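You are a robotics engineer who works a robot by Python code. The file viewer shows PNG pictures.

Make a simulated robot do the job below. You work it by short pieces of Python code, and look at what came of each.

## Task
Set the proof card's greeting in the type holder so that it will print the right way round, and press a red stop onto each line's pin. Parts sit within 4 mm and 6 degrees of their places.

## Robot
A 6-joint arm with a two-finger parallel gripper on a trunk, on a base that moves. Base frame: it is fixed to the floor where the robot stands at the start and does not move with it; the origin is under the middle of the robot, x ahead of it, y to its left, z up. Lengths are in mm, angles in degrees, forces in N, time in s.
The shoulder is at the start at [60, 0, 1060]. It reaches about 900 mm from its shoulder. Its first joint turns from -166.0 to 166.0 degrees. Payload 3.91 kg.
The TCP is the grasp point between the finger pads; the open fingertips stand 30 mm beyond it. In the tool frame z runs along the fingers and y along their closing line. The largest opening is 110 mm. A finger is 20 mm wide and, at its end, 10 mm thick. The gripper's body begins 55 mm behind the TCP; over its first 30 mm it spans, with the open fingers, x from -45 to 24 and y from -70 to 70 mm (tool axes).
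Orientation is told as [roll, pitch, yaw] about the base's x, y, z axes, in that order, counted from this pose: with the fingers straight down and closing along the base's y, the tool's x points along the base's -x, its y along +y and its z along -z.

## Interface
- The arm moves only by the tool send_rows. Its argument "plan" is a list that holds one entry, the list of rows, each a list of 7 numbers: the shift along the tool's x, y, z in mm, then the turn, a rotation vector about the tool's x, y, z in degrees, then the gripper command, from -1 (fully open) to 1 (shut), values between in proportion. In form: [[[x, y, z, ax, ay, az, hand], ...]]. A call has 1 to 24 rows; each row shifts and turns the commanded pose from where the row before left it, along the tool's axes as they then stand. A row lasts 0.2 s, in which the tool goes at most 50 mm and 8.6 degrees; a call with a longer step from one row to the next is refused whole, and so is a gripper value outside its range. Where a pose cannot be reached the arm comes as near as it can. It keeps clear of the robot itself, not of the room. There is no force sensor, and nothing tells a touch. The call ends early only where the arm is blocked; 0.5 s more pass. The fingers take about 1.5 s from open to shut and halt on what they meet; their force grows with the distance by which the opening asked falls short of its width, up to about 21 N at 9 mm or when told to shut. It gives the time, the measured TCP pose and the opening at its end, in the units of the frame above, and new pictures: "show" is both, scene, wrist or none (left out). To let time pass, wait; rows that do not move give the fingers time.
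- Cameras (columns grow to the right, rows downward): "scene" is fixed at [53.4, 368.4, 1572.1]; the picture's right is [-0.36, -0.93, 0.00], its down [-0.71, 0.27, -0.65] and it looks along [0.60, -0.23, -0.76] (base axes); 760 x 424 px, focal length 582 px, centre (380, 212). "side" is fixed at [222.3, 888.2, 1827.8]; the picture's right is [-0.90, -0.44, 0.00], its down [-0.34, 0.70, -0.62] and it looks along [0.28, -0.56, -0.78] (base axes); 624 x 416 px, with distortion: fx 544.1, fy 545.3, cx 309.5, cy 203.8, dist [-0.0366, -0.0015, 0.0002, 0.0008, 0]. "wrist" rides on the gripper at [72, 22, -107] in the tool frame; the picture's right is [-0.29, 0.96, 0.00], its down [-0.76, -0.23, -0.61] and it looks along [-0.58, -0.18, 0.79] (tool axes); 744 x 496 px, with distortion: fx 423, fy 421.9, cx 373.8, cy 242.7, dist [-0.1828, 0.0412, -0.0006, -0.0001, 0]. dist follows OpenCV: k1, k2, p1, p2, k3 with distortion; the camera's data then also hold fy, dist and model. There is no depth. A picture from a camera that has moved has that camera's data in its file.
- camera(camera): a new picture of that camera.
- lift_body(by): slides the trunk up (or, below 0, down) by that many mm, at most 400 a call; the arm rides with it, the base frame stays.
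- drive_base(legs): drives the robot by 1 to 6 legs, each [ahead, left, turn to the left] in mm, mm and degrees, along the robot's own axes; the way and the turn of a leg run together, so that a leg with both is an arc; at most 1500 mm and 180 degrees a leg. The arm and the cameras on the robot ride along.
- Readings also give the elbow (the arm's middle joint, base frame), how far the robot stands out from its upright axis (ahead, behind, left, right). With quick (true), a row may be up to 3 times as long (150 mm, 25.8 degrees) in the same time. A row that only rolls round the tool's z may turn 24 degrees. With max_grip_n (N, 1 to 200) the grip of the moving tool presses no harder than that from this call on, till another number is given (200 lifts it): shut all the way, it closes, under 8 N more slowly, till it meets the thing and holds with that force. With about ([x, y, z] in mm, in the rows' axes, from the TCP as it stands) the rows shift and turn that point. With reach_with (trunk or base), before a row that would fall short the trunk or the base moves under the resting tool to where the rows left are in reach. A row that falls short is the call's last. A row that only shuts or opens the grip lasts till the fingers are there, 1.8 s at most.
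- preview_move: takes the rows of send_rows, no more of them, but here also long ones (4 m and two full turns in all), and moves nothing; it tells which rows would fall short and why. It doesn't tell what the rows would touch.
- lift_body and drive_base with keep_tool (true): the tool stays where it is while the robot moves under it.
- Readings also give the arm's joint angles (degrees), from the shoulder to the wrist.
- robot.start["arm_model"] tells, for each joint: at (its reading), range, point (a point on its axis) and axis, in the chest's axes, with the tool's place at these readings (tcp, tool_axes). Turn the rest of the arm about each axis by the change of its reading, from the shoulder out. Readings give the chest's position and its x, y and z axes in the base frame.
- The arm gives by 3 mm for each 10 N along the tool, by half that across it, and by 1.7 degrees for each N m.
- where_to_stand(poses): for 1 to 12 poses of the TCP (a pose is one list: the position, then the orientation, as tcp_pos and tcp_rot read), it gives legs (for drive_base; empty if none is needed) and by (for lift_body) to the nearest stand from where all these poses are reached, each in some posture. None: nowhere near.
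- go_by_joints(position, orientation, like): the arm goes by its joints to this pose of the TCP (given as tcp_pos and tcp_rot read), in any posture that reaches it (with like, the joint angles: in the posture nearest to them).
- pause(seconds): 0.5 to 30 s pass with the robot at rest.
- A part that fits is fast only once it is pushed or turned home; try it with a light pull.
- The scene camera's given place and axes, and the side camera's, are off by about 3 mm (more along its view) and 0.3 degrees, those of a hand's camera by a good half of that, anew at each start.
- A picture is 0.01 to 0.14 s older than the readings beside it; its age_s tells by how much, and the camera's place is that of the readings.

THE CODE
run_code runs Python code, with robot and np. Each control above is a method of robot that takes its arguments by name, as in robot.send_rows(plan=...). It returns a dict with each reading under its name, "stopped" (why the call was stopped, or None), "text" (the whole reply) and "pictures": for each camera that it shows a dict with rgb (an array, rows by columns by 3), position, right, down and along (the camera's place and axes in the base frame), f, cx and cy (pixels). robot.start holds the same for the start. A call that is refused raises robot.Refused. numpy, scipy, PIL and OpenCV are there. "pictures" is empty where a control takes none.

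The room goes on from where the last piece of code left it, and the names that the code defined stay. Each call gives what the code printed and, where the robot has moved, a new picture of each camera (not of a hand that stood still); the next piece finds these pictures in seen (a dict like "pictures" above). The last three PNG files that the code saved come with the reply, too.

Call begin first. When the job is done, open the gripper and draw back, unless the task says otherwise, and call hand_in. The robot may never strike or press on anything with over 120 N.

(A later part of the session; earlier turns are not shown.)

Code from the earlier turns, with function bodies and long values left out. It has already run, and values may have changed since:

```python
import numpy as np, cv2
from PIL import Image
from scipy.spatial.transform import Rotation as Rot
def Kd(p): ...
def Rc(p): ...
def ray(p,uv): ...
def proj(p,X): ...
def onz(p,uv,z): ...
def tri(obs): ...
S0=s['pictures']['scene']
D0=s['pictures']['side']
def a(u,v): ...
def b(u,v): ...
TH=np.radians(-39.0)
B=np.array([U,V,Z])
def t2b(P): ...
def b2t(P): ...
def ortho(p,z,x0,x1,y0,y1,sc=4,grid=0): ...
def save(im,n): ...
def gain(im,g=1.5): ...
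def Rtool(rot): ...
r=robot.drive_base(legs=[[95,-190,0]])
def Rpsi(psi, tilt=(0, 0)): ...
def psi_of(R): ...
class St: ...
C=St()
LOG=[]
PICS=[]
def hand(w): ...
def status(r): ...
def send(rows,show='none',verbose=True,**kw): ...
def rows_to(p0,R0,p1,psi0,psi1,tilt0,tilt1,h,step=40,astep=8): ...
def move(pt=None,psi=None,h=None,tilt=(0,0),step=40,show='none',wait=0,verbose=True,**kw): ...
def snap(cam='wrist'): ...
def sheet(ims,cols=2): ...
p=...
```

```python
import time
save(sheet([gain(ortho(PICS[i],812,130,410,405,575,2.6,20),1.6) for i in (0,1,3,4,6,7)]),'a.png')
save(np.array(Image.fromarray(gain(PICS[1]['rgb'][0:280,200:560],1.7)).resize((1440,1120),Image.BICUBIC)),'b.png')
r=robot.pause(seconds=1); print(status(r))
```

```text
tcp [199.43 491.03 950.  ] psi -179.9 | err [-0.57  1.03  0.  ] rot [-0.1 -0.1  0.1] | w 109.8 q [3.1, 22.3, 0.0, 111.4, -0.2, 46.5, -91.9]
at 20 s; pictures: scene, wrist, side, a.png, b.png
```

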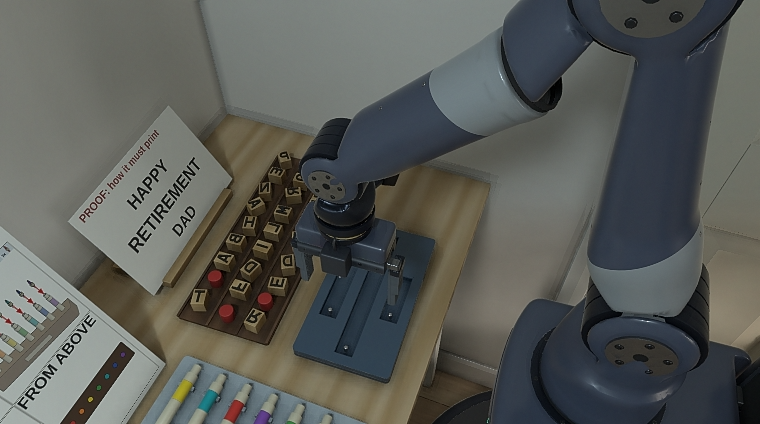

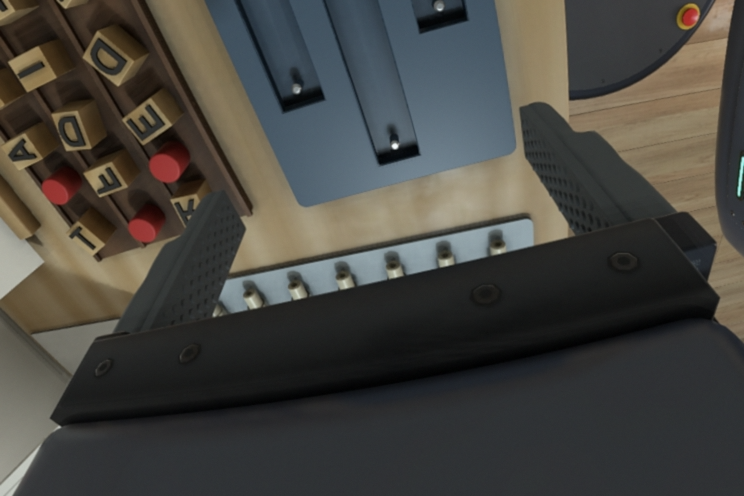

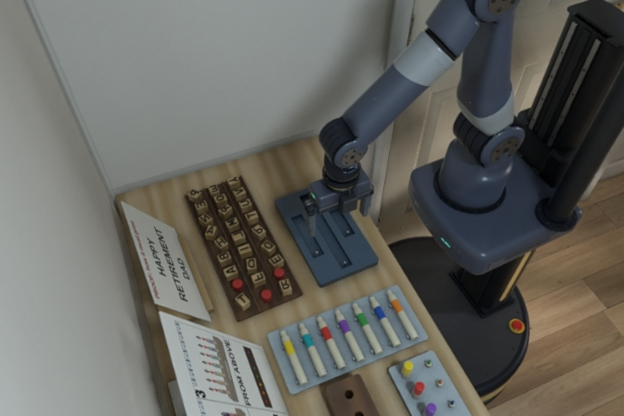

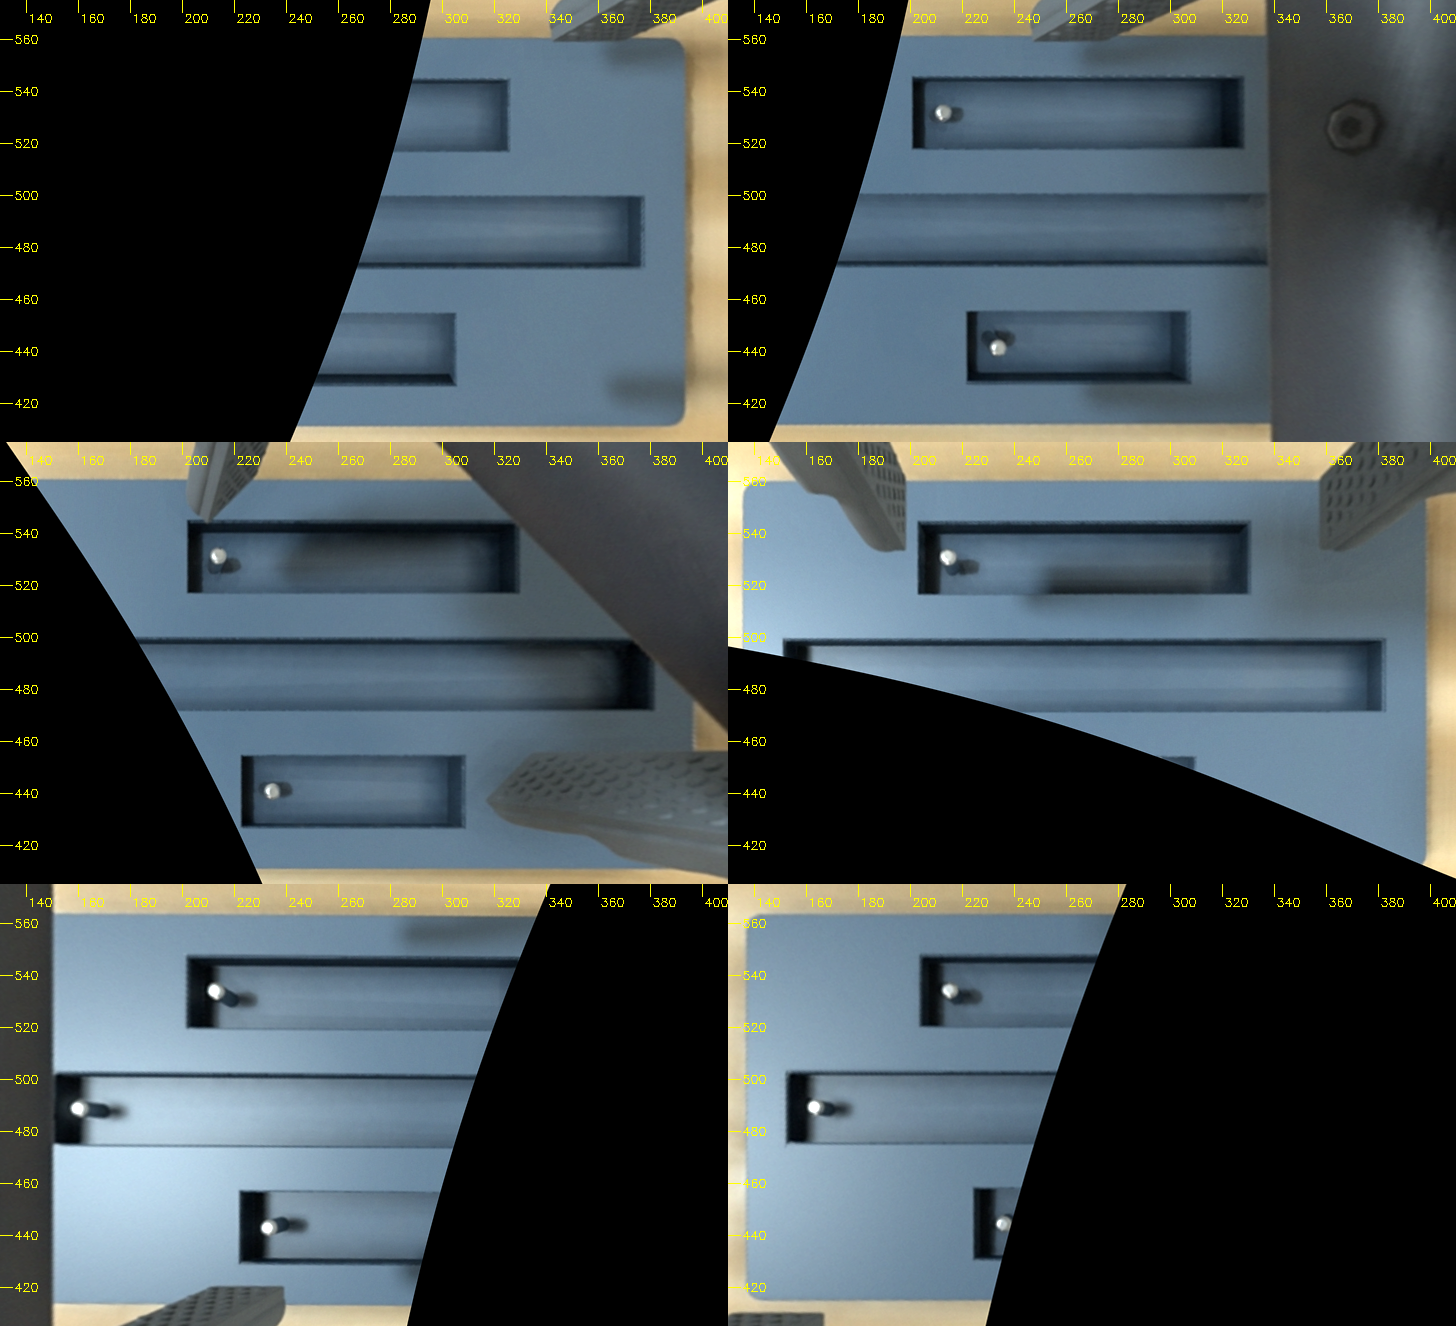

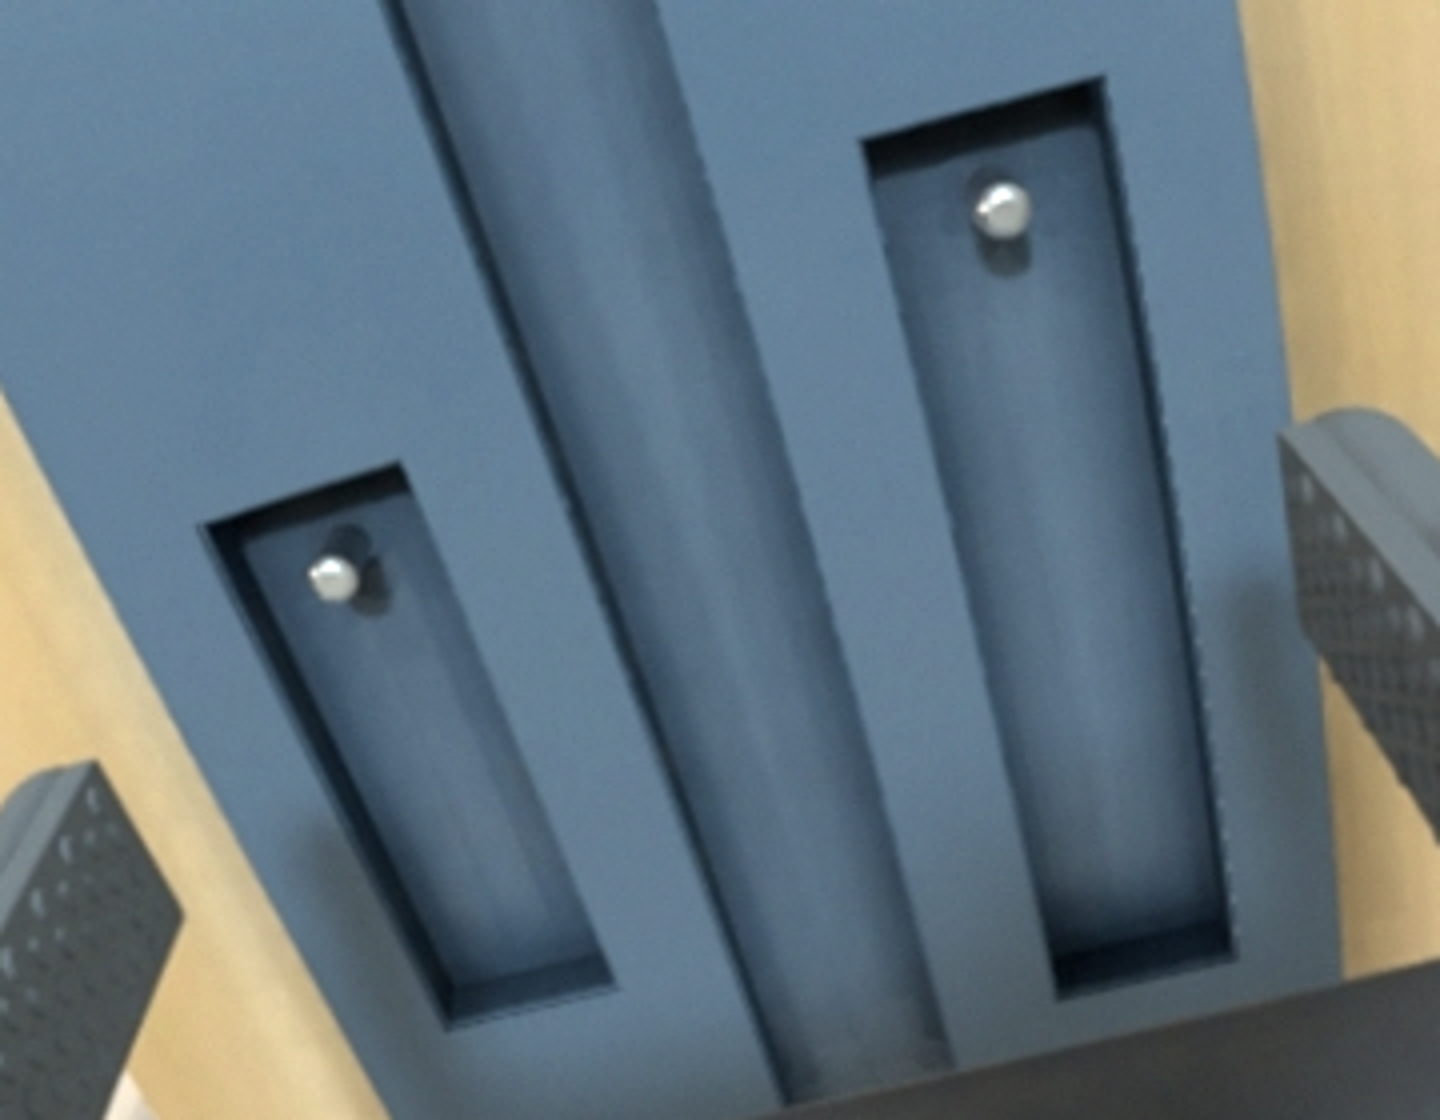

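```python
from scipy.optimize import least_squares
from scipy.ndimage import map_coordinates, gaussian_filter
Kw,Dw=Kd(PICS[0])
def rv(w): return Rot.from_rotvec(np.radians(w)).as_matrix()
# nominal hand-eye
HE0p=np.mean([p['mR'].T@(p['position']-p['mp']) for p in PICS],0)
HE0R=Rot.from_matrix([p['mR'].T@Rc(p).T for p in PICS]).mean().as_matrix()
HE0p=np.array([71.8,21.9,-107.0])
def toolpose(p):  # table frame, mean of both readings
    R2=Rc(p).T@HE0R.T; R=Rot.from_matrix([p['mR'],R2]).mean().as_matrix()
    p2=p['position']-R@HE0p
    return B@((p['mp']+p2)/2),B@R
HE=np.zeros(6)
def campose(tp,tR,he=None):
    he=HE if he is None else he
    return tp+tR@(HE0p+he[:3]), tR@rv(he[3:])@HE0R
def prj(cam,X):
    c=(np.asarray(X,float).reshape(-1,3)-cam[0])@cam[1]; d=Dw
    x=c[:,0]/c[:,2]; y=c[:,1]/c[:,2]; r2=x*x+y*y
    f=1+d[0]*r2+d[1]*r2*r2
    xd=x*f+2*d[2]*x*y+d[3]*(r2+2*x*x); yd=y*f+d[2]*(r2+2*y*y)+2*d[3]*x*y
    return np.c_[Kw[0,0]*xd+Kw[0,2],Kw[1,1]*yd+Kw[1,2]]
def aspic(p,cam):
    q=dict(p); q['position']=B.T@cam[0]; R=B.T@cam[1]; q['right'],q['down'],q['along']=R[:,0],R[:,1],R[:,2]; return q
def unprj(cam,uv,z):
    n=cv2.undistortPointsIter(np.array(uv,float).reshape(-1,1,2),Kw,Dw,None,None,(3,50,1e-9)).reshape(-1,2)
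    v=np.c_[n,np.ones(len(n))]@cam[1].T
    return cam[0]+v*((z-cam[0][2])/v[:,2])[:,None]
def boxpts(x0,x1,y0,y1,z0,z1): return np.array([[x,y,z] for x in(x0,x1) for y in (y0,y1) for z in (z0,z1)],float)
def gmask(w,extra=None):
    m=np.ones((496,744),np.uint8)
    cv2.fillPoly(m,[np.array([(0,496),(45,415),(90,328),(380,265),(690,203),(725,235),(744,330),(744,496)])],0)
    cam=campose(np.zeros(3),np.eye(3))
    for s_ in(-1,1):
        for bx in (boxpts(-12,12,s_*(w/2-2),s_*(w/2+12),5,33),boxpts(-12,13,s_*(w/2-2),s_*(w/2+21),-55,10)):
            cv2.fillConvexPoly(m,cv2.convexHull(prj(cam,bx).astype(np.int32)),0)
    if extra is not None: cv2.fillConvexPoly(m,cv2.convexHull(prj(cam,extra).astype(np.int32)),0)
    m[:5]=0;m[:,:5]=0;m[:,-5:]=0
    return m
# holder: cu,cv,ang,z,hx,hy,sp,w,L1,L2,L3,o1,o3
HM=np.array([265.5,487,0,812,130,75,45,27,126,229,85,0,0.])
def h2t(P,hm=None):
    hm=HM if hm is None else hm
    return np.asarray(P,float)@rv([0,0,hm[2]]).T+np.array([hm[0],hm[1],hm[3]])
def t2h(P): return (np.asarray(P,float)-np.array([HM[0],HM[1],HM[3]]))@rv([0,0,HM[2]])
def hsegs(hm):
    cu,cv_,an,z,hx,hy,sp,w,L1,L2,L3,o1,o3=hm; S=[]
    # (p0,p1,normal toward the top face's side,kind)
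    for y,L,o in((sp,L1,o1),(0,L2,0),(-sp,L3,o3)):
        S+=[((o-L/2+3,y+w/2),(o+L/2-3,y+w/2),(0,1),0),((o-L/2+3,y-w/2),(o+L/2-3,y-w/2),(0,-1),0),((o-L/2,y-w/2+3),(o-L/2,y+w/2-3),(-1,0),0),((o+L/2,y-w/2+3),(o+L/2,y+w/2-3),(1,0),0)]
    S+=[((-hx+10,hy),(hx-10,hy),(0,-1),1),((-hx+10,-hy),(hx-10,-hy),(0,1),1),((hx,-hy+10),(hx,hy-10),(-1,0),1),((-hx,-hy+10),(-hx,hy-10),(1,0),1)]
    return S
NS=[max(6,int(np.hypot(*np.subtract(s_[0],s_[1]))/3)) for s_ in hsegs(HM)]
def hpts(hm):
    P=[];N=[];Kk=[]
    for (p0,p1,n,k),m in zip(hsegs(hm),NS):
        f=np.linspace(0,1,m)[:,None]; P.append(np.c_[np.array(p0)*(1-f)+np.array(p1)*f,np.zeros(m)]);N+=[n+(0,)]*m;Kk+=[k]*m
    return h2t(np.vstack(P),hm),np.array(N,float)@rv([0,0,hm[2]]).T,np.array(Kk)
def edge_search(ch,cam,P,N,mask,rng,thr,first=False):
    # ch rises along N across the edge; returns idx, edge pixel, pixel normal
    T=np.cross(N,[0,0,1.]) if N.shape==P.shape else None
    uv=prj(cam,P); t=prj(cam,P+T*.5)-uv; t/=np.linalg.norm(t,axis=1,keepdims=True)
    n=np.c_[-t[:,1],t[:,0]]; sg=np.sign(((prj(cam,P+N*.5)-uv)*n).sum(1)); n*=sg[:,None]
    c=(P-cam[0])@cam[1]; front=(c[:,2]>1)&(np.hypot(c[:,0],c[:,1])<1.5*c[:,2])
    ss=np.arange(-rng-1,rng+1.01,.25); prof=0
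    for o in(-1.5,0,1.5):
        Q=uv[:,None]+n[:,None]*ss[None,:,None]+t[:,None]*o
        prof=prof+map_coordinates(ch,[Q[...,1],Q[...,0]],order=1,mode='nearest')/3
    Q=uv[:,None]+n[:,None]*ss[None,:,None]
    ok=front&(map_coordinates(mask,[Q[...,1],Q[...,0]],order=0,mode='constant').min(1)>0)
    g=(prof[:,6:]-prof[:,:-6])/1.5; sg_=ss[3:-3]
    j=g.argmax(1); ok&=(j>0)&(j<g.shape[1]-1); j=np.clip(j,1,g.shape[1]-2); i=np.arange(len(P))
    gm=g[i,j]; ok&=gm>thr
    W=np.clip(g-0.6*gm[:,None],0,None)*(np.abs(sg_[None]-sg_[j][:,None])<1.6)
    off=(W*sg_).sum(1)/(W.sum(1)+1e-9)
    return np.where(ok)[0],(uv+n*off[:,None])[ok],n[ok]
def chans(p):
    if 'ch' not in p:
        im=p['rgb'].astype(float); p['ch']=(gaussian_filter(im[...,2]*.6+im[...,1]*.4,.5),gaussian_filter(im[...,2]-im[...,0],.5))
    return p['ch']
def hold_obs(p,cam,rng,mask=None):
    P,N,Kk=hpts(HM); mask=gmask(p['w']) if mask is None else mask; out=[]
    for k,thr in((0,3),(1,5)):
        sel=np.where((Kk==k)&((k==0)|(((cam[0]-P)*N).sum(1)>0)))[0]
        i,e,n=edge_search(chans(p)[k],cam,P[sel],N[sel],mask,rng,thr); out.append((sel[i],e,n))
    return [np.concatenate([o[j] for o in out]) for j in range(3)]
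def dpose(tp,tR,d): return tp+d[:3],rv(d[3:])@tR
def bundle(pics,rngs=(7,4,2.5,2)):
    global HM,HE
    base=[toolpose(p) for p in pics]; D=np.array([p.get('d',np.zeros(6)) for p in pics])
    for rng in rngs:
        obs=[hold_obs(p,campose(*dpose(*b_,d)),rng) for p,b_,d in zip(pics,base,D)]
        def f(x):
            hm=x[:13];he=x[13:19];Dd=x[19:].reshape(-1,6);P=hpts(hm)[0];R=[]
            for b_,d,(i,e,n) in zip(base,Dd,obs):
                r_=((prj(campose(*dpose(*b_,d),he),P[i])-e)*n).sum(1)/.6
                R.append(np.sign(r_)*np.sqrt(np.log1p(r_**2*2)/2))
            return np.concatenate(R+[(Dd/np.array([.45,.45,.45,.06,.06,.06])).ravel(),he/np.array([2,2,2,.25,.25,.25])])
        sol=least_squares(f,np.r_[HM,HE,D.ravel()],max_nfev=30); HM=sol.x[:13];HE=sol.x[13:19];D=sol.x[19:].reshape(-1,6)
    sd=np.sqrt(np.diag(np.linalg.inv(sol.jac.T@sol.jac)))
    print('HM',HM,'\nsd',sd[:13],'\nHE',HE,'sd',sd[13:19]); P=hpts(HM)[0]
    for p,b_,d,(i,e,n) in zip(pics,base,D,obs):
        p['d']=d; r_=((prj(campose(*dpose(*b_,d)),P[i])-e)*n).sum(1); print(d,len(i),'med %.2f'%np.median(abs(r_)),'true-cmd',b_[0]+d[:3]-B@p['cp'])
def overlay(p,cam,P,sc=2,box=(0,0,744,350),g=1.5,col=(255,0,0)):
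    x0,y0,x1,y1=box
    im=cv2.resize(gain(p['rgb'][y0:y1,x0:x1],g),None,fx=sc,fy=sc,interpolation=cv2.INTER_CUBIC)
    for u_,v_ in prj(cam,P):
        if abs(u_)<2000 and abs(v_)<2000: cv2.circle(im,(int(round(((u_-x0+.5)*sc-.5)*16)),int(round(((v_-y0+.5)*sc-.5)*16))),14,col,-1,cv2.LINE_AA,4)
    return im
bundle(PICS)
ims=[]
for i in (1,6):
    p=PICS[i]; im=overlay(p,campose(*dpose(*toolpose(p),p['d'])),hpts(HM)[0]); m=cv2.resize(gmask(p['w'])[:350],None,fx=2,fy=2,interpolation=0); im[m==0]//=2; ims.append(im)
save(sheet(ims,1),'a.png')
```

```text
HM [264.71 487.01  -0.11 817.56 127.46  72.67  43.68  27.2  123.13 224.54  83.17  -0.43  -0.35] 
sd [0.19 0.18 0.19 2.17 0.53 0.3  0.18 0.11 0.51 0.96 0.37 0.07 0.08] 
HE [-2.7   0.14  0.08 -0.13 -0.01  0.05] sd [0.33 0.29 2.   0.04 0.05 0.19]
[-0.37 -0.28  0.24 -0.04 -0.01 -0.04] 238 med 0.10 true-cmd [ 0.11  0.54 -1.1 ]
[ 0.27 -0.31  0.83 -0.01 -0.06 -0.07] 328 med 0.13 true-cmd [ 3.6  -1.07  2.88]
[ 0.66  0.03  0.53 -0.01 -0.01 -0.06] 332 med 0.17 true-cmd [ 3.62 -0.39  1.86]
[-0.63  0.22  0.5  -0.09 -0.04  0.  ] 329 med 0.20 true-cmd [1.24 0.64 0.96]
[-0.43  0.23 -0.42 -0.03  0.02  0.05] 311 med 0.13 true-cmd [1.77 1.43 1.01]
[ 0.45 -0.   -0.63 -0.02  0.03 -0.02] 350 med 0.17 true-cmd [1.68 0.18 0.12]
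[-0.3   0.43 -0.98 -0.05 -0.02  0.16] 303 med 0.40 true-cmd [1.7  0.37 0.55]
[ 0.34 -0.31 -0.07 -0.05 -0.02 -0.02] 230 med 0.13 true-cmd [-0.04  0.99 -0.17]
at 20 s; pictures: a.png
```

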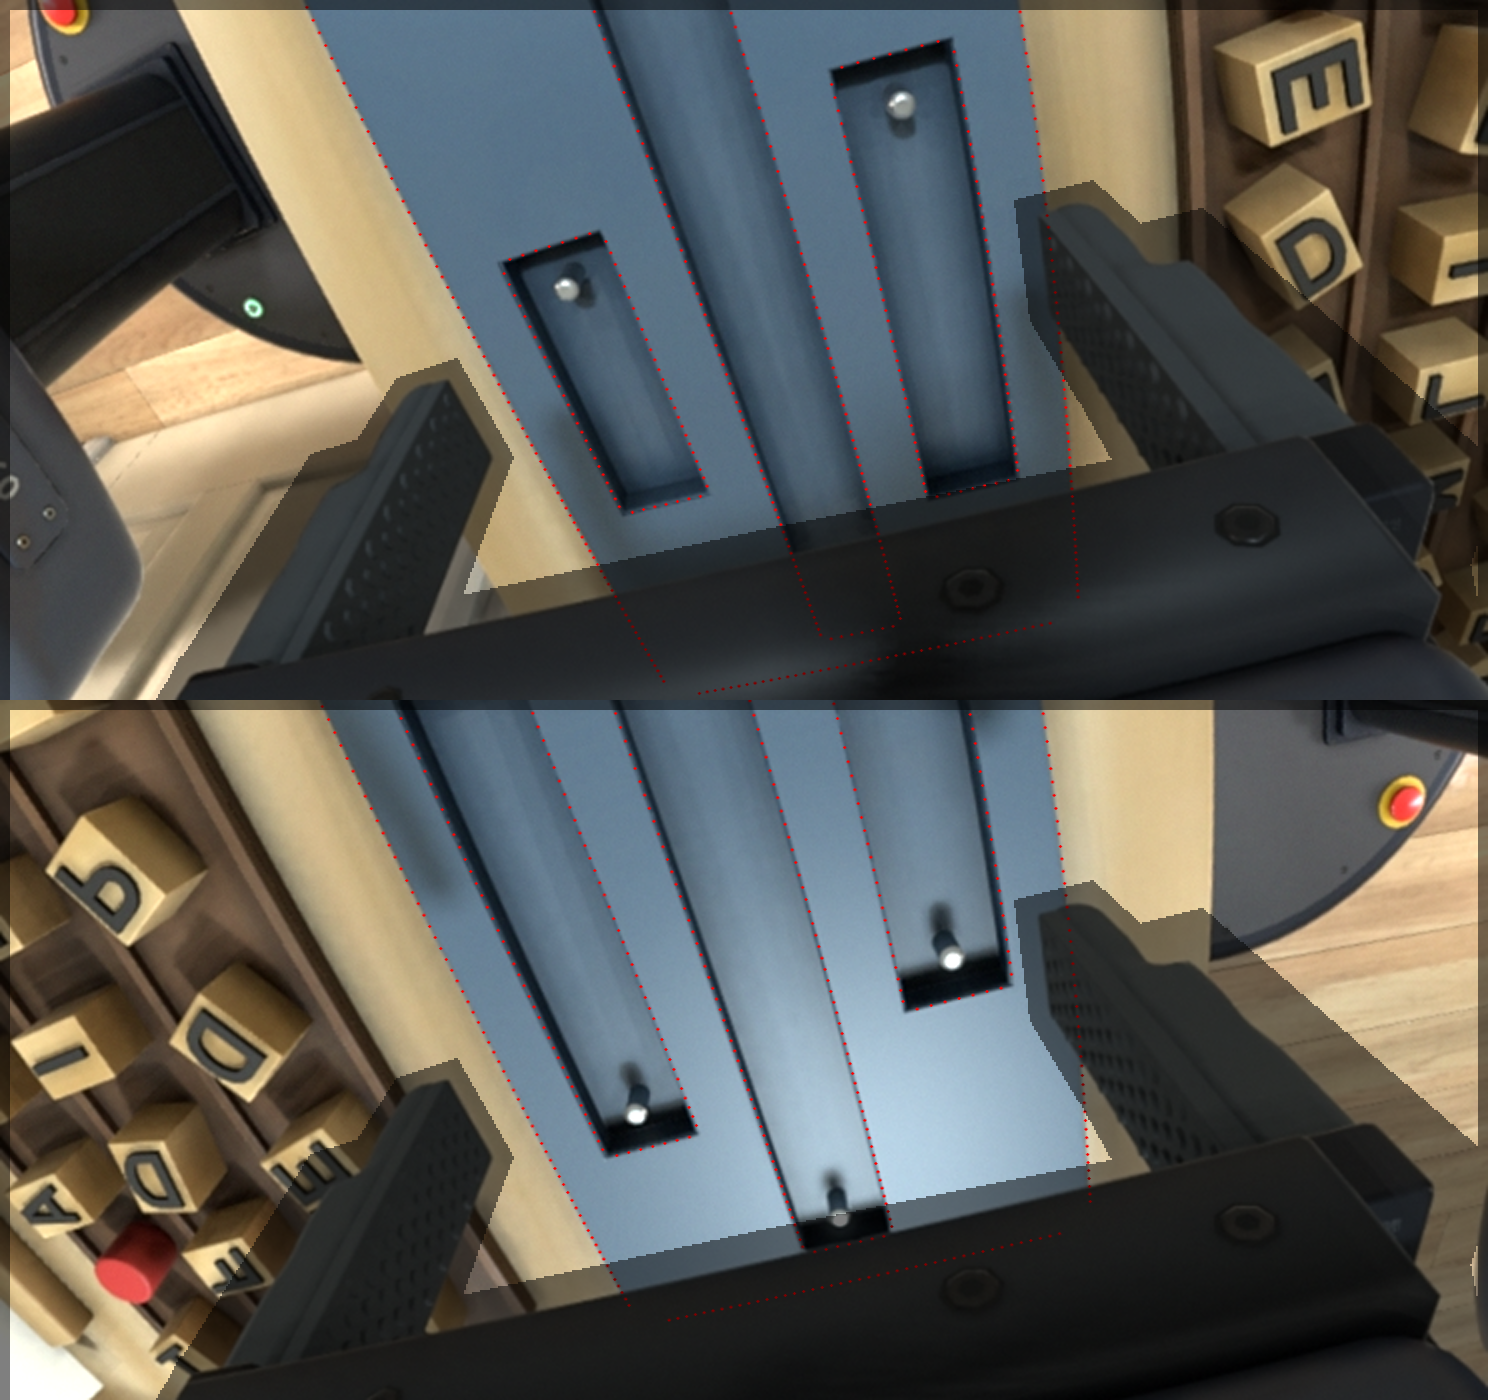

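```python
for pt,psi,tl in [([260,490,920],180,(0,0)),([290,500,920],90,(20,0)),([250,480,920],90,(-20,0)),([250,490,920],0,(0,20)),([290,490,920],0,(0,-18)),([300,485,1000],0,(0,0)),([200,480,875],0,(0,0)),([350,480,875],0,(0,0))]:
    move(pt,psi,tilt=tl,wait=2); snap()
NH=len(PICS)
bundle(PICS)
move([350,520,900],0)
TR=[]
for u_ in (490,430,370,310,250,190):
    move([u_,660,900],0,wait=2); TR.append(snap())
save(sheet([gain(p['rgb'][:330],1.4) for p in TR]),'a.png')
```

```text
tcp [260.01 490.42 921.6 ] psi -179.9 | err [0.01 0.42 1.6 ] rot [-0.2 -0.   0.1] | w 109.8 q [13.2, 27.1, 0.0, 111.3, 0.0, 41.7, -102.1] 
tcp [291.14 501.09 920.3 ] psi 90.0 | err [1.14 1.09 0.3 ] rot [-0.3 -0.4 -0.1] | w 109.8 q [6.2, 29.6, 0.0, 110.9, -31.0, 42.0, 18.5] 
tcp [251.41 481.66 921.7 ] psi 90.1 | err [1.41 1.66 1.7 ] rot [ 0.  -0.1  0.1] | w 109.8 q [23.4, 29.7, 0.0, 110.1, 24.1, 50.6, -39.6] 
tcp [251.45 491.47 921.  ] psi 0.0 | err [1.45 1.47 1.  ] rot [-0.09 -0.2   0.03] | w 109.8 q [22.8, 30.9, 0.0, 108.4, 23.9, 50.9, 51.4] 
tcp [291.59 490.52 921.  ] psi -0.1 | err [1.59 0.52 1.  ] rot [ 0.09 -0.1  -0.07] | w 109.8 q [7.7, 28.2, 0.0, 112.7, -28.5, 40.5, 105.4] 
tcp [302.03 483.66 999.6 ] psi 0.0 | err [ 2.03 -1.34 -0.4 ] rot [ 0.1 -0.1  0. ] | w 109.8 q [20.3, 17.6, 0.0, 106.2, 0.0, 56.2, 70.8] 
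tcp [199.59 481.13 874.2 ] psi -0.1 | err [-0.41  1.13 -0.8 ] rot [-0.1 -0.2 -0.1] | w 109.8 q [2.9, 32.9, 0.0, 115.6, -0.3, 31.4, 88.4] 
tcp [349.73 481.49 878.9 ] psi -0.1 | err [-0.27  1.49  3.9 ] rot [-0.1 -0.1 -0.1] | w 109.8 q [27.4, 35.6, 0.0, 108.5, -0.2, 35.8, 63.8] 
HM [264.85 486.89  -0.02 818.03 128.05  73.04  43.88  27.31 123.61 225.6   83.56  -0.45  -0.3 ] 
sd [0.14 0.13 0.1  0.78 0.32 0.18 0.11 0.07 0.31 0.56 0.22 0.05 0.06] 
HE [-2.35  0.2  -1.47 -0.1  -0.06 -0.  ] sd [0.23 0.2  0.68 0.03 0.03 0.1 ]
[-0.16 -0.2   0.01 -0.03  0.   -0.02] 228 med 0.10 true-cmd [ 0.33  0.62 -1.33]
[ 0.16 -0.38  0.62 -0.   -0.04 -0.04] 328 med 0.13 true-cmd [ 3.49 -1.14  2.67]
[ 0.64  0.08  0.61 -0.   -0.   -0.03] 332 med 0.17 true-cmd [ 3.6  -0.33  1.93]
[-0.68  0.04  0.22 -0.09 -0.04  0.02] 328 med 0.20 true-cmd [1.19 0.47 0.68]
[-0.45  0.11 -0.69 -0.04  0.02  0.07] 310 med 0.15 true-cmd [1.74 1.32 0.74]
[ 0.65 -0.25 -0.9  -0.03  0.02  0.02] 349 med 0.19 true-cmd [ 1.88 -0.07 -0.15]
[ 0.03  0.23 -1.16 -0.05 -0.03  0.15] 302 med 0.44 true-cmd [2.03 0.17 0.37]
[ 0.44 -0.61 -0.05 -0.06 -0.03 -0.  ] 230 med 0.13 true-cmd [ 0.06  0.69 -0.16]
[-0.41  0.56 -0.05 -0.02  0.04 -0.04] 327 med 0.25 true-cmd [-0.21  0.84  1.05]
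[-0.43 -0.02  0.51  0.03  0.03 -0.03] 277 med 0.16 true-cmd [0.7  1.08 0.17]
[ 0.09  0.59  0.03  0.01 -0.08 -0.07] 402 med 0.21 true-cmd [1.55 1.63 1.91]
[-0.06  0.15  0.29  0.01 -0.   -0.05] 308 med 0.13 true-cmd [1.57 1.22 0.66]
[ 0.13  0.09 -0.24 -0.01 -0.01  0.01] 271 med 0.11 true-cmd [1.86 0.86 0.29]
[ 0.14 -0.39  0.57 -0.04  0.03  0.  ] 292 med 0.12 true-cmd [ 2.47 -1.27 -0.6 ]
[ 0.46 -0.03  0.35 -0.01 -0.01 -0.01] 191 med 0.13 true-cmd [ 0.02  0.83 -0.98]
[-0.55  0.05 -0.12  0.01 -0.01 -0.01] 183 med 0.08 true-cmd [-0.67  1.71  2.73]
tcp [350.21 520.62 898.  ] psi -0.1 | err [ 0.21  0.62 -2.  ] rot [-0.1 -0.2 -0.1] | w 109.8 q [24.9, 36.1, 0.0, 101.3, -0.2, 42.5, 66.3] 
tcp [491.64 660.11 903.5 ] psi -0.1 | err [1.64 0.11 3.5 ] rot [-0.1 -0.1 -0.1] | w 109.8 q [32.2, 57.9, 0.0, 57.1, -0.1, 64.9, 59.0] 
tcp [430.57 660.84 903.8 ] psi -0.1 | err [0.57 0.84 3.8 ] rot [-0.1 -0.2 -0.1] | w 109.8 q [26.7, 53.8, 0.0, 64.9, -0.2, 61.1, 64.5] 
tcp [371.47 661.36 902.  ] psi -0.1 | err [1.47 1.36 2.  ] rot [-0.1 -0.2 -0.1] | w 109.8 q [20.9, 51.1, 0.0, 70.9, -0.2, 57.9, 70.3] 
tcp [311.7 658.9 899.3] psi -0.1 | err [ 1.7 -1.1 -0.7] rot [-0.1 -0.2 -0.1] | w 109.8 q [14.8, 49.1, 0.0, 75.4, -0.3, 55.4, 76.5] 
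tcp [253.56 662.38 902.8 ] psi -0.1 | err [3.56 2.38 2.8 ] rot [-0.1 -0.2 -0.1] | w 109.8 q [8.3, 47.7, 0.0, 77.6, -0.2, 54.6, 82.9] 
tcp [194.1  660.17 901.  ] psi -0.1 | err [4.1  0.17 1.  ] rot [-0.1 -0.2 -0.1] | w 109.8 q [1.5, 47.1, 0.0, 78.9, -0.3, 53.9, 89.7]
at 43 s; pictures: scene, wrist, side, a.png
```

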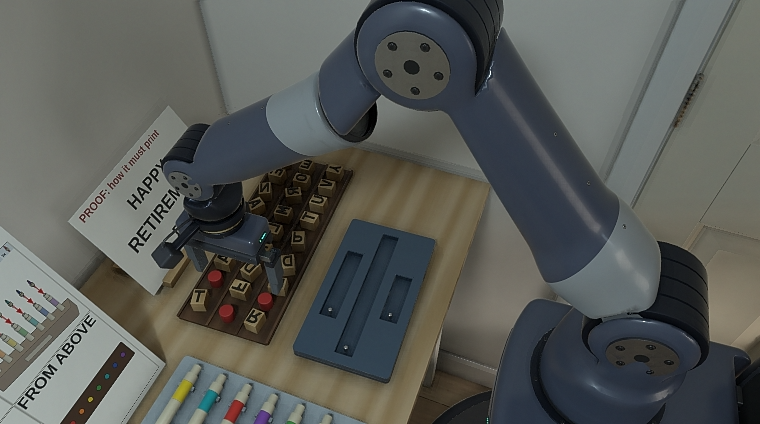

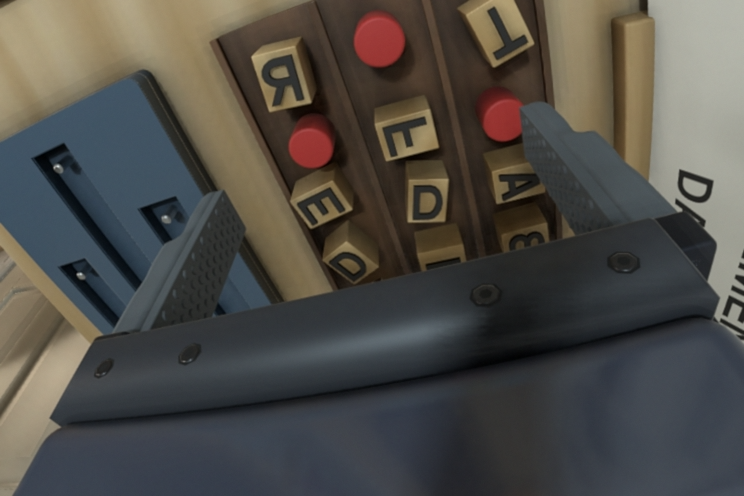

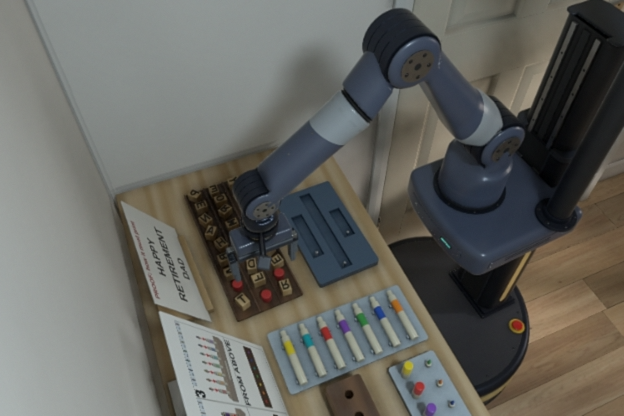

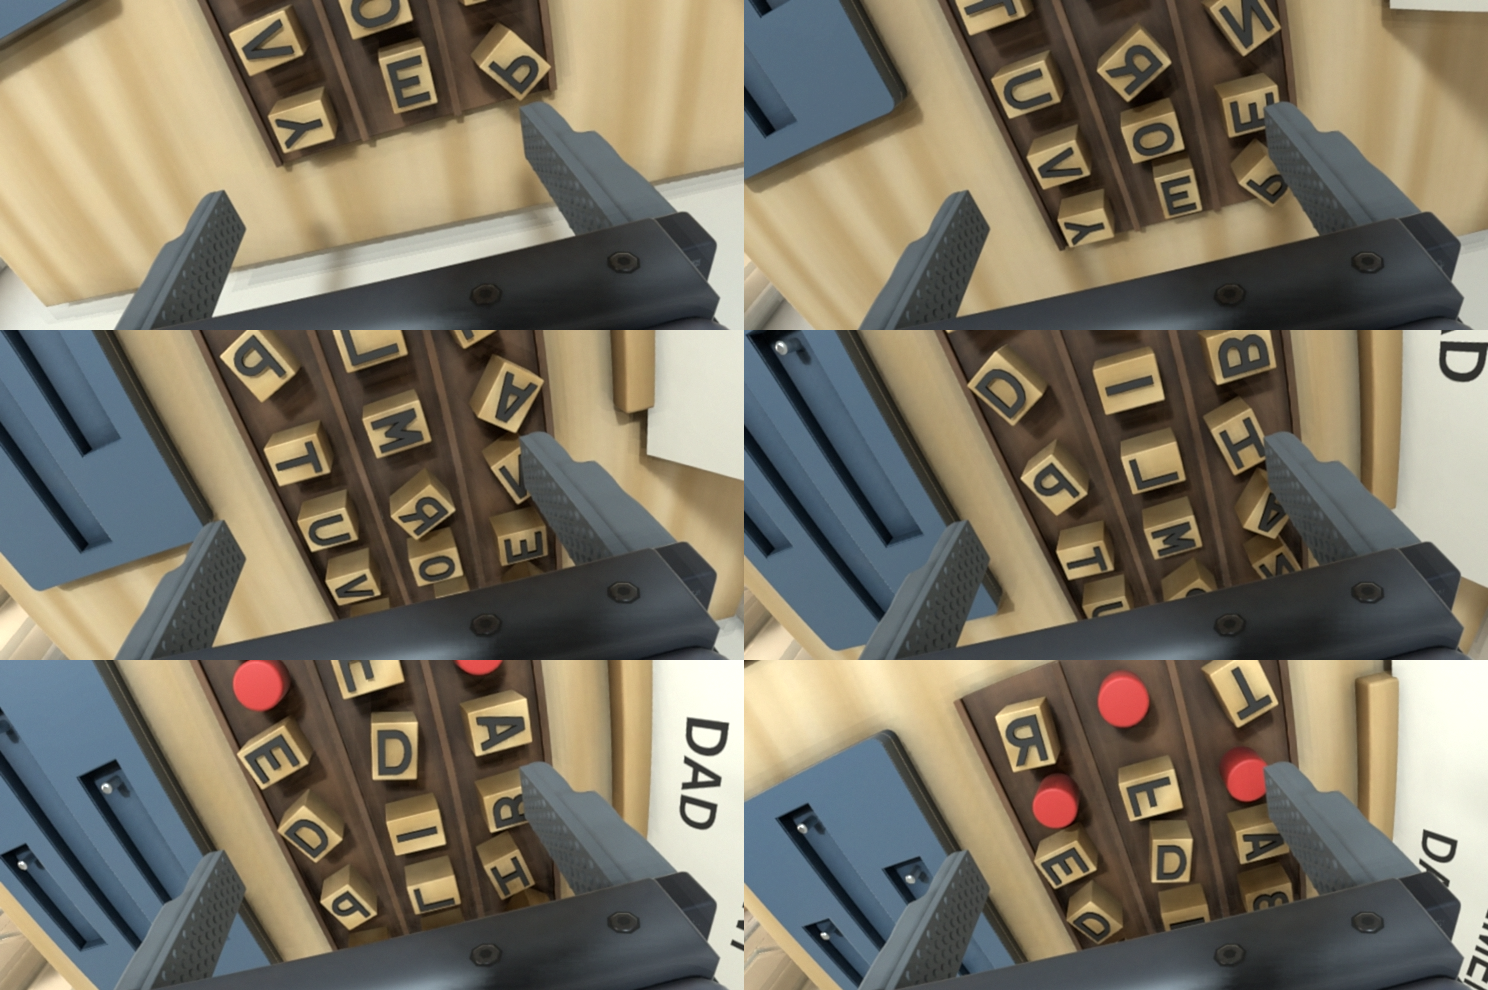

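```python
def cam_of(p): return campose(*dpose(*toolpose(p),p.get('d',np.zeros(6))))
def wortho(p,z,x0,x1,y0,y1,sc=4,grid=0,cam=None): return ortho(aspic(p,cam_of(p) if cam is None else cam),z,x0,x1,y0,y1,sc,grid)
# stop top: triangulate
def tri_w(obs): 
    X,e=tri([(aspic(p,cam_of(p)),np.array(uv,float)) for p,uv in obs]); return b2t(X),e
print(tri_w([(TR[4],(257,26)),(TR[5],(311,147))]))
print('Y',tri_w([(TR[0],(303,128)),(TR[1],(345,230))]))
def mosaic(pics,z,x0,x1,y0,y1,sc=4,grid=20):
    best=None
    xs=x0+(np.arange(int(round((x1-x0)*sc)))+.5)/sc; ys=y1-(np.arange(int(round((y1-y0)*sc)))+.5)/sc
    X,Y=np.meshgrid(xs,ys)
    for p in pics:
        cam=cam_of(p); o=wortho(p,z,x0,x1,y0,y1,sc,grid)
        q=dict(p);q['rgb']=np.dstack([gmask(p['w'])*255]*3); m=wortho(q,z,x0,x1,y0,y1,sc)[...,0]>200
        d=np.hypot(X-cam[0][0],Y-cam[0][1]); d[~m]=1e6
        if best is None: best=d;out=o
        else: k=d<best; out[k]=o[k]; best=np.minimum(best,d)
    return out
for z in np.arange(822,838,1.):
    sc_=[]
    for i,j,box in((4,3,(275,297,660,690)),(1,0,(478,498,615,640)),(2,1,(400,420,615,640)),(4,5,(225,245,612,637)),(2,3,(360,380,660,690))):
        A_=wortho(TR[i],z,*box)[...,0].astype(float);B_=wortho(TR[j],z,*box)[...,0].astype(float); sc_.append(np.corrcoef(A_.ravel(),B_.ravel())[0,1])
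    print(z,np.array(sc_))
save(gain(mosaic(TR,829,130,510,590,755,4),1.3),'a.png')
```

```text
(array([197.67, 628.4 , 821.59]), [array([-0.2,  0.1]), array([ 0.2, -0.1])])
Y (array([482.03, 630.89, 833.04]), [array([-1. ,  0.4]), array([ 0.9, -0.4])])
822.0 [0.02 0.06 0.72 0.74 0.81]
823.0 [0.16 0.15 0.81 0.77 0.79]
824.0 [0.29 0.24 0.88 0.78 0.74]
825.0 [0.4  0.33 0.91 0.77 0.68]
826.0 [0.49 0.4  0.91 0.73 0.62]
827.0 [0.57 0.46 0.86 0.67 0.57]
828.0 [0.65 0.52 0.77 0.62 0.54]
829.0 [0.73 0.57 0.66 0.57 0.52]
830.0 [0.79 0.6  0.55 0.52 0.5 ]
831.0 [0.84 0.6  0.47 0.48 0.48]
832.0 [0.86 0.58 0.4  0.43 0.45]
833.0 [0.85 0.52 0.34 0.38 0.42]
834.0 [0.8  0.44 0.27 0.32 0.37]
835.0 [0.73 0.35 0.2  0.27 0.32]
836.0 [0.65 0.28 0.13 0.21 0.27]
837.0 [0.56 0.21 0.07 0.15 0.24]
code3:10: RuntimeWarning: overflow encountered in cast
  uv=proj(p,P).astype(np.float32)
at 43 s; pictures: a.png
```

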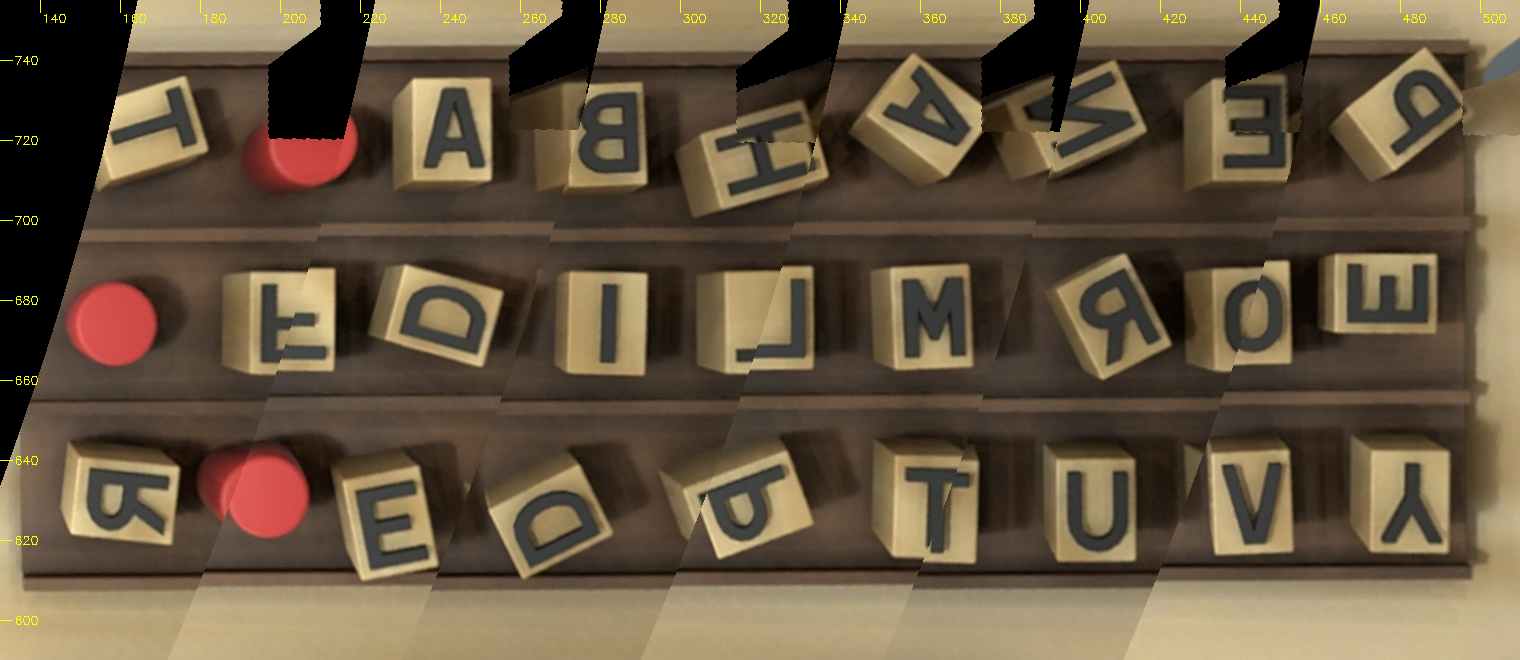

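```python
import warnings; warnings.filterwarnings('ignore')
for pt,psi in [([190,700,900],0),([270,700,900],0),([350,700,900],0),([430,700,900],0),([480,690,900],0),([430,690,900],90),([320,690,900],90),([200,690,900],90),([150,690,900],180),([250,690,900],180),([350,690,900],180)]:
    move(pt,psi,wait=3,verbose=False); TR.append(snap())
BL={'T1':[168,722,-73],'A1':[243,722.5,0],'B':[282,721,0],'H':[322,717,-73],'A2':[364,724,55],'N':[401,725,-65],'E1':[443,723,0],'P1':[482,727,-52],
'F':[203,675,180],'D1':[241,676,-105],'I':[282,674,0],'L':[323,675,0],'M':[363,676,1],'R1':[408,676,27],'O':[443,677,0],'E2':[476,682,-90],
'R2':[162,630,86],'E3':[228,624,192],'D2':[268,625,-60],'P2':[319,630,110],'T2':[364,627,0],'U':[404,627,0],'V':[443,627,0],'Y':[483,628,180]}
BL={k:np.array(v,float)+[1,0,0] for k,v in BL.items()}
BD=np.array([20,26,825.])
def bpts(b,bd,n=7):
    a_,b_,z=bd[0]/2,bd[1]/2,bd[2]; f=np.linspace(-.75,.75,n); o=np.ones(n)
    P=np.r_[np.c_[f*a_,o*b_],np.c_[f*a_,-o*b_],np.c_[o*a_,f*b_],np.c_[-o*a_,f*b_]]
    N=np.r_[np.c_[0*o,-o],np.c_[0*o,o],np.c_[-o,0*o],np.c_[o,0*o]]
    c,s_=np.cos(np.radians(b[2])),np.sin(np.radians(b[2])); R=np.array([[c,-s_],[s_,c]])
    return np.c_[P@R.T+b[:2],np.full(len(P),z)],np.c_[N@R.T,np.zeros(len(P))]
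def rch(p):
    if 'rch' not in p: im=p['rgb'].astype(float); p['rch']=gaussian_filter(im[...,0]*.5+im[...,1]*.5,.5)
    return p['rch']
def traybundle(pics,rngs=(5,4,3,2)):
    global BD
    names=list(BL); X=np.array([BL[k] for k in names]); base=[toolpose(p) for p in pics]; D=np.array([p.get('d',np.zeros(6)) for p in pics]); nb=len(names)
    def allp(X,bd): 
        L=[bpts(x,bd) for x in X]; return np.vstack([l[0] for l in L]),np.vstack([l[1] for l in L])
    for rng in rngs:
        P,N=allp(X,BD); obs=[];hob=[]
        for p,b_,d in zip(pics,base,D):
            cam=campose(*dpose(*b_,d)); i,e,n=edge_search(rch(p),cam,P,N,gmask(p['w']),rng,8)
            k=((cam[0]-P[i])*N[i]).sum(1)>0   # silhouette edges only
            obs.append((i[k],e[k],n[k]))
        def f(x):
            P=allp(x[3:3+3*nb].reshape(-1,3),x[:3])[0]; Dd=x[3+3*nb:].reshape(-1,6);R=[]
            for b_,d,(i,e,n) in zip(base,Dd,obs):
                r_=((prj(campose(*dpose(*b_,d)),P[i])-e)*n).sum(1)/(.3*rng)
                R.append(np.sign(r_)*np.sqrt(np.log1p(r_**2*2)/2))
            return np.concatenate(R+[(Dd/np.array([.5,.5,.5,.06,.06,.06])).ravel()])
        sol=least_squares(f,np.r_[BD,X.ravel(),D.ravel()],max_nfev=12); x=sol.x; BD=x[:3];X=x[3:3+3*nb].reshape(-1,3);D=x[3+3*nb:].reshape(-1,6)
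        print(rng,BD)
    P=allp(X,BD)[0]
    for p,b_,d,(i,e,n) in zip(pics,base,D,obs):
        p['d']=d; r_=((prj(campose(*dpose(*b_,d)),P[i])-e)*n).sum(1); print(d,len(i),'med %.2f'%np.median(abs(r_)),'true-cmd',b_[0]+d[:3]-B@p['cp'])
    for k,x in zip(names,X): BL[k]=x
    return P
t0=time.time();P=traybundle(TR);print(time.time()-t0)
print(BL)
save(sheet([overlay(TR[i],cam_of(TR[i]),P,box=(150,0,650,300),sc=1.5) for i in (2,4,11,15)],2),'b.png')
save(gain(mosaic(TR,BD[2],130,510,590,755,4),1.3),'a.png')
```

```text
5 [ 20.03  26.04 826.84]
4 [ 20.03  26.01 826.89]
3 [ 20.04  26.02 826.89]
2 [ 20.04  26.03 826.88]
[ 0.43 -1.07  0.35 -0.02 -0.01  0.01] 81 med 0.05 true-cmd [ 2.05 -1.01  3.13]
[-0.6   0.46 -0.08  0.02  0.    0.  ] 131 med 0.10 true-cmd [0.73 0.84 5.04]
[-0.15 -0.46  0.16 -0.01  0.02  0.02] 146 med 0.11 true-cmd [1.39 0.76 2.33]
[ 1.08  0.56  0.86  0.03 -0.01 -0.02] 137 med 0.09 true-cmd [ 2.39 -0.34  0.25]
[-0.44 -0.77  0.19 -0.02  0.03  0.01] 156 med 0.08 true-cmd [2.98 0.91 2.4 ]
[ 0.01  0.22  0.56  0.   -0.01 -0.01] 87 med 0.07 true-cmd [ 3.8  -0.18  1.24]
[ 0.24 -0.07  0.28  0.    0.   -0.  ] 86 med 0.08 true-cmd [ 4.   -1.25  2.13]
[ 0.56 -0.13 -0.31  0.01  0.01  0.05] 149 med 0.09 true-cmd [0.71 0.79 0.17]
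[ 0.51 -0.06 -1.18  0.02  0.03  0.03] 138 med 0.08 true-cmd [ 1.93 -1.71  0.09]
[ 0.4   0.03 -0.1   0.01  0.01 -0.01] 142 med 0.07 true-cmd [3.12 0.97 0.88]
[-0.15 -0.08 -0.46 -0.    0.01  0.01] 100 med 0.07 true-cmd [0.62 0.37 1.39]
[ 0.27  0.31  0.29 -0.01 -0.02 -0.  ] 168 med 0.07 true-cmd [2.28 0.15 0.27]
[-0.02  0.22 -0.7  -0.01  0.02 -0.04] 246 med 0.07 true-cmd [ 1.83  0.77 -1.16]
[-1.2   1.04  0.65 -0.01  0.03 -0.02] 188 med 0.09 true-cmd [ 2.99  2.81 -1.55]
[-0.23  0.12 -0.09  0.    0.    0.02] 39 med 0.07 true-cmd [2.73 0.15 0.17]
[-0.91 -0.22 -0.64 -0.01 -0.01  0.02] 110 med 0.12 true-cmd [ 4.72 -0.02 -1.82]
[ 0.2  -0.11  0.21 -0.02  0.   -0.02] 151 med 0.11 true-cmd [ 2.07  2.63 -2.94]
48.04723000526428
{'T1': array([167.74, 723.83, -72.81]), 'A1': array([243.26, 722.38,   0.5 ]), 'B': array([283.3 , 722.65,   2.42]), 'H': array([322.31, 716.71, -74.08]), 'A2': array([363.19, 726.34,  52.93]), 'N': array([400.92, 726.88, -65.77]), 'E1': array([443.34, 723.54,   0.43]), 'P1': array([483.65, 727.25, -51.82]), 'F': array([203.55, 674.21, 179.43]), 'D1': array([ 241.21,  675.13, -105.41]), 'I': array([283.57, 674.62,  -1.59]), 'L': array([323.64, 674.87,   0.43]), 'M': array([363.61, 675.11,   2.39]), 'R1': array([408.43, 676.19,  27.05]), 'O': array([443.56, 675.56,   1.31]), 'E2': array([477.6 , 680.47, -90.29]), 'R2': array([161.78, 629.38,  83.88]), 'E3': array([227.62, 622.6 , 191.1 ]), 'D2': array([269.18, 624.21, -63.56]), 'P2': array([318.17, 627.62, 110.03]), 'T2': array([363.85, 627.12,  -1.7 ]), 'U': array([403.88, 627.34,   0.18]), 'V': array([443.78, 627.57,   2.18]), 'Y': array([483.7 , 627.79, 179.41])}
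at 62 s; pictures: scene, wrist, side, b.png, a.png
```

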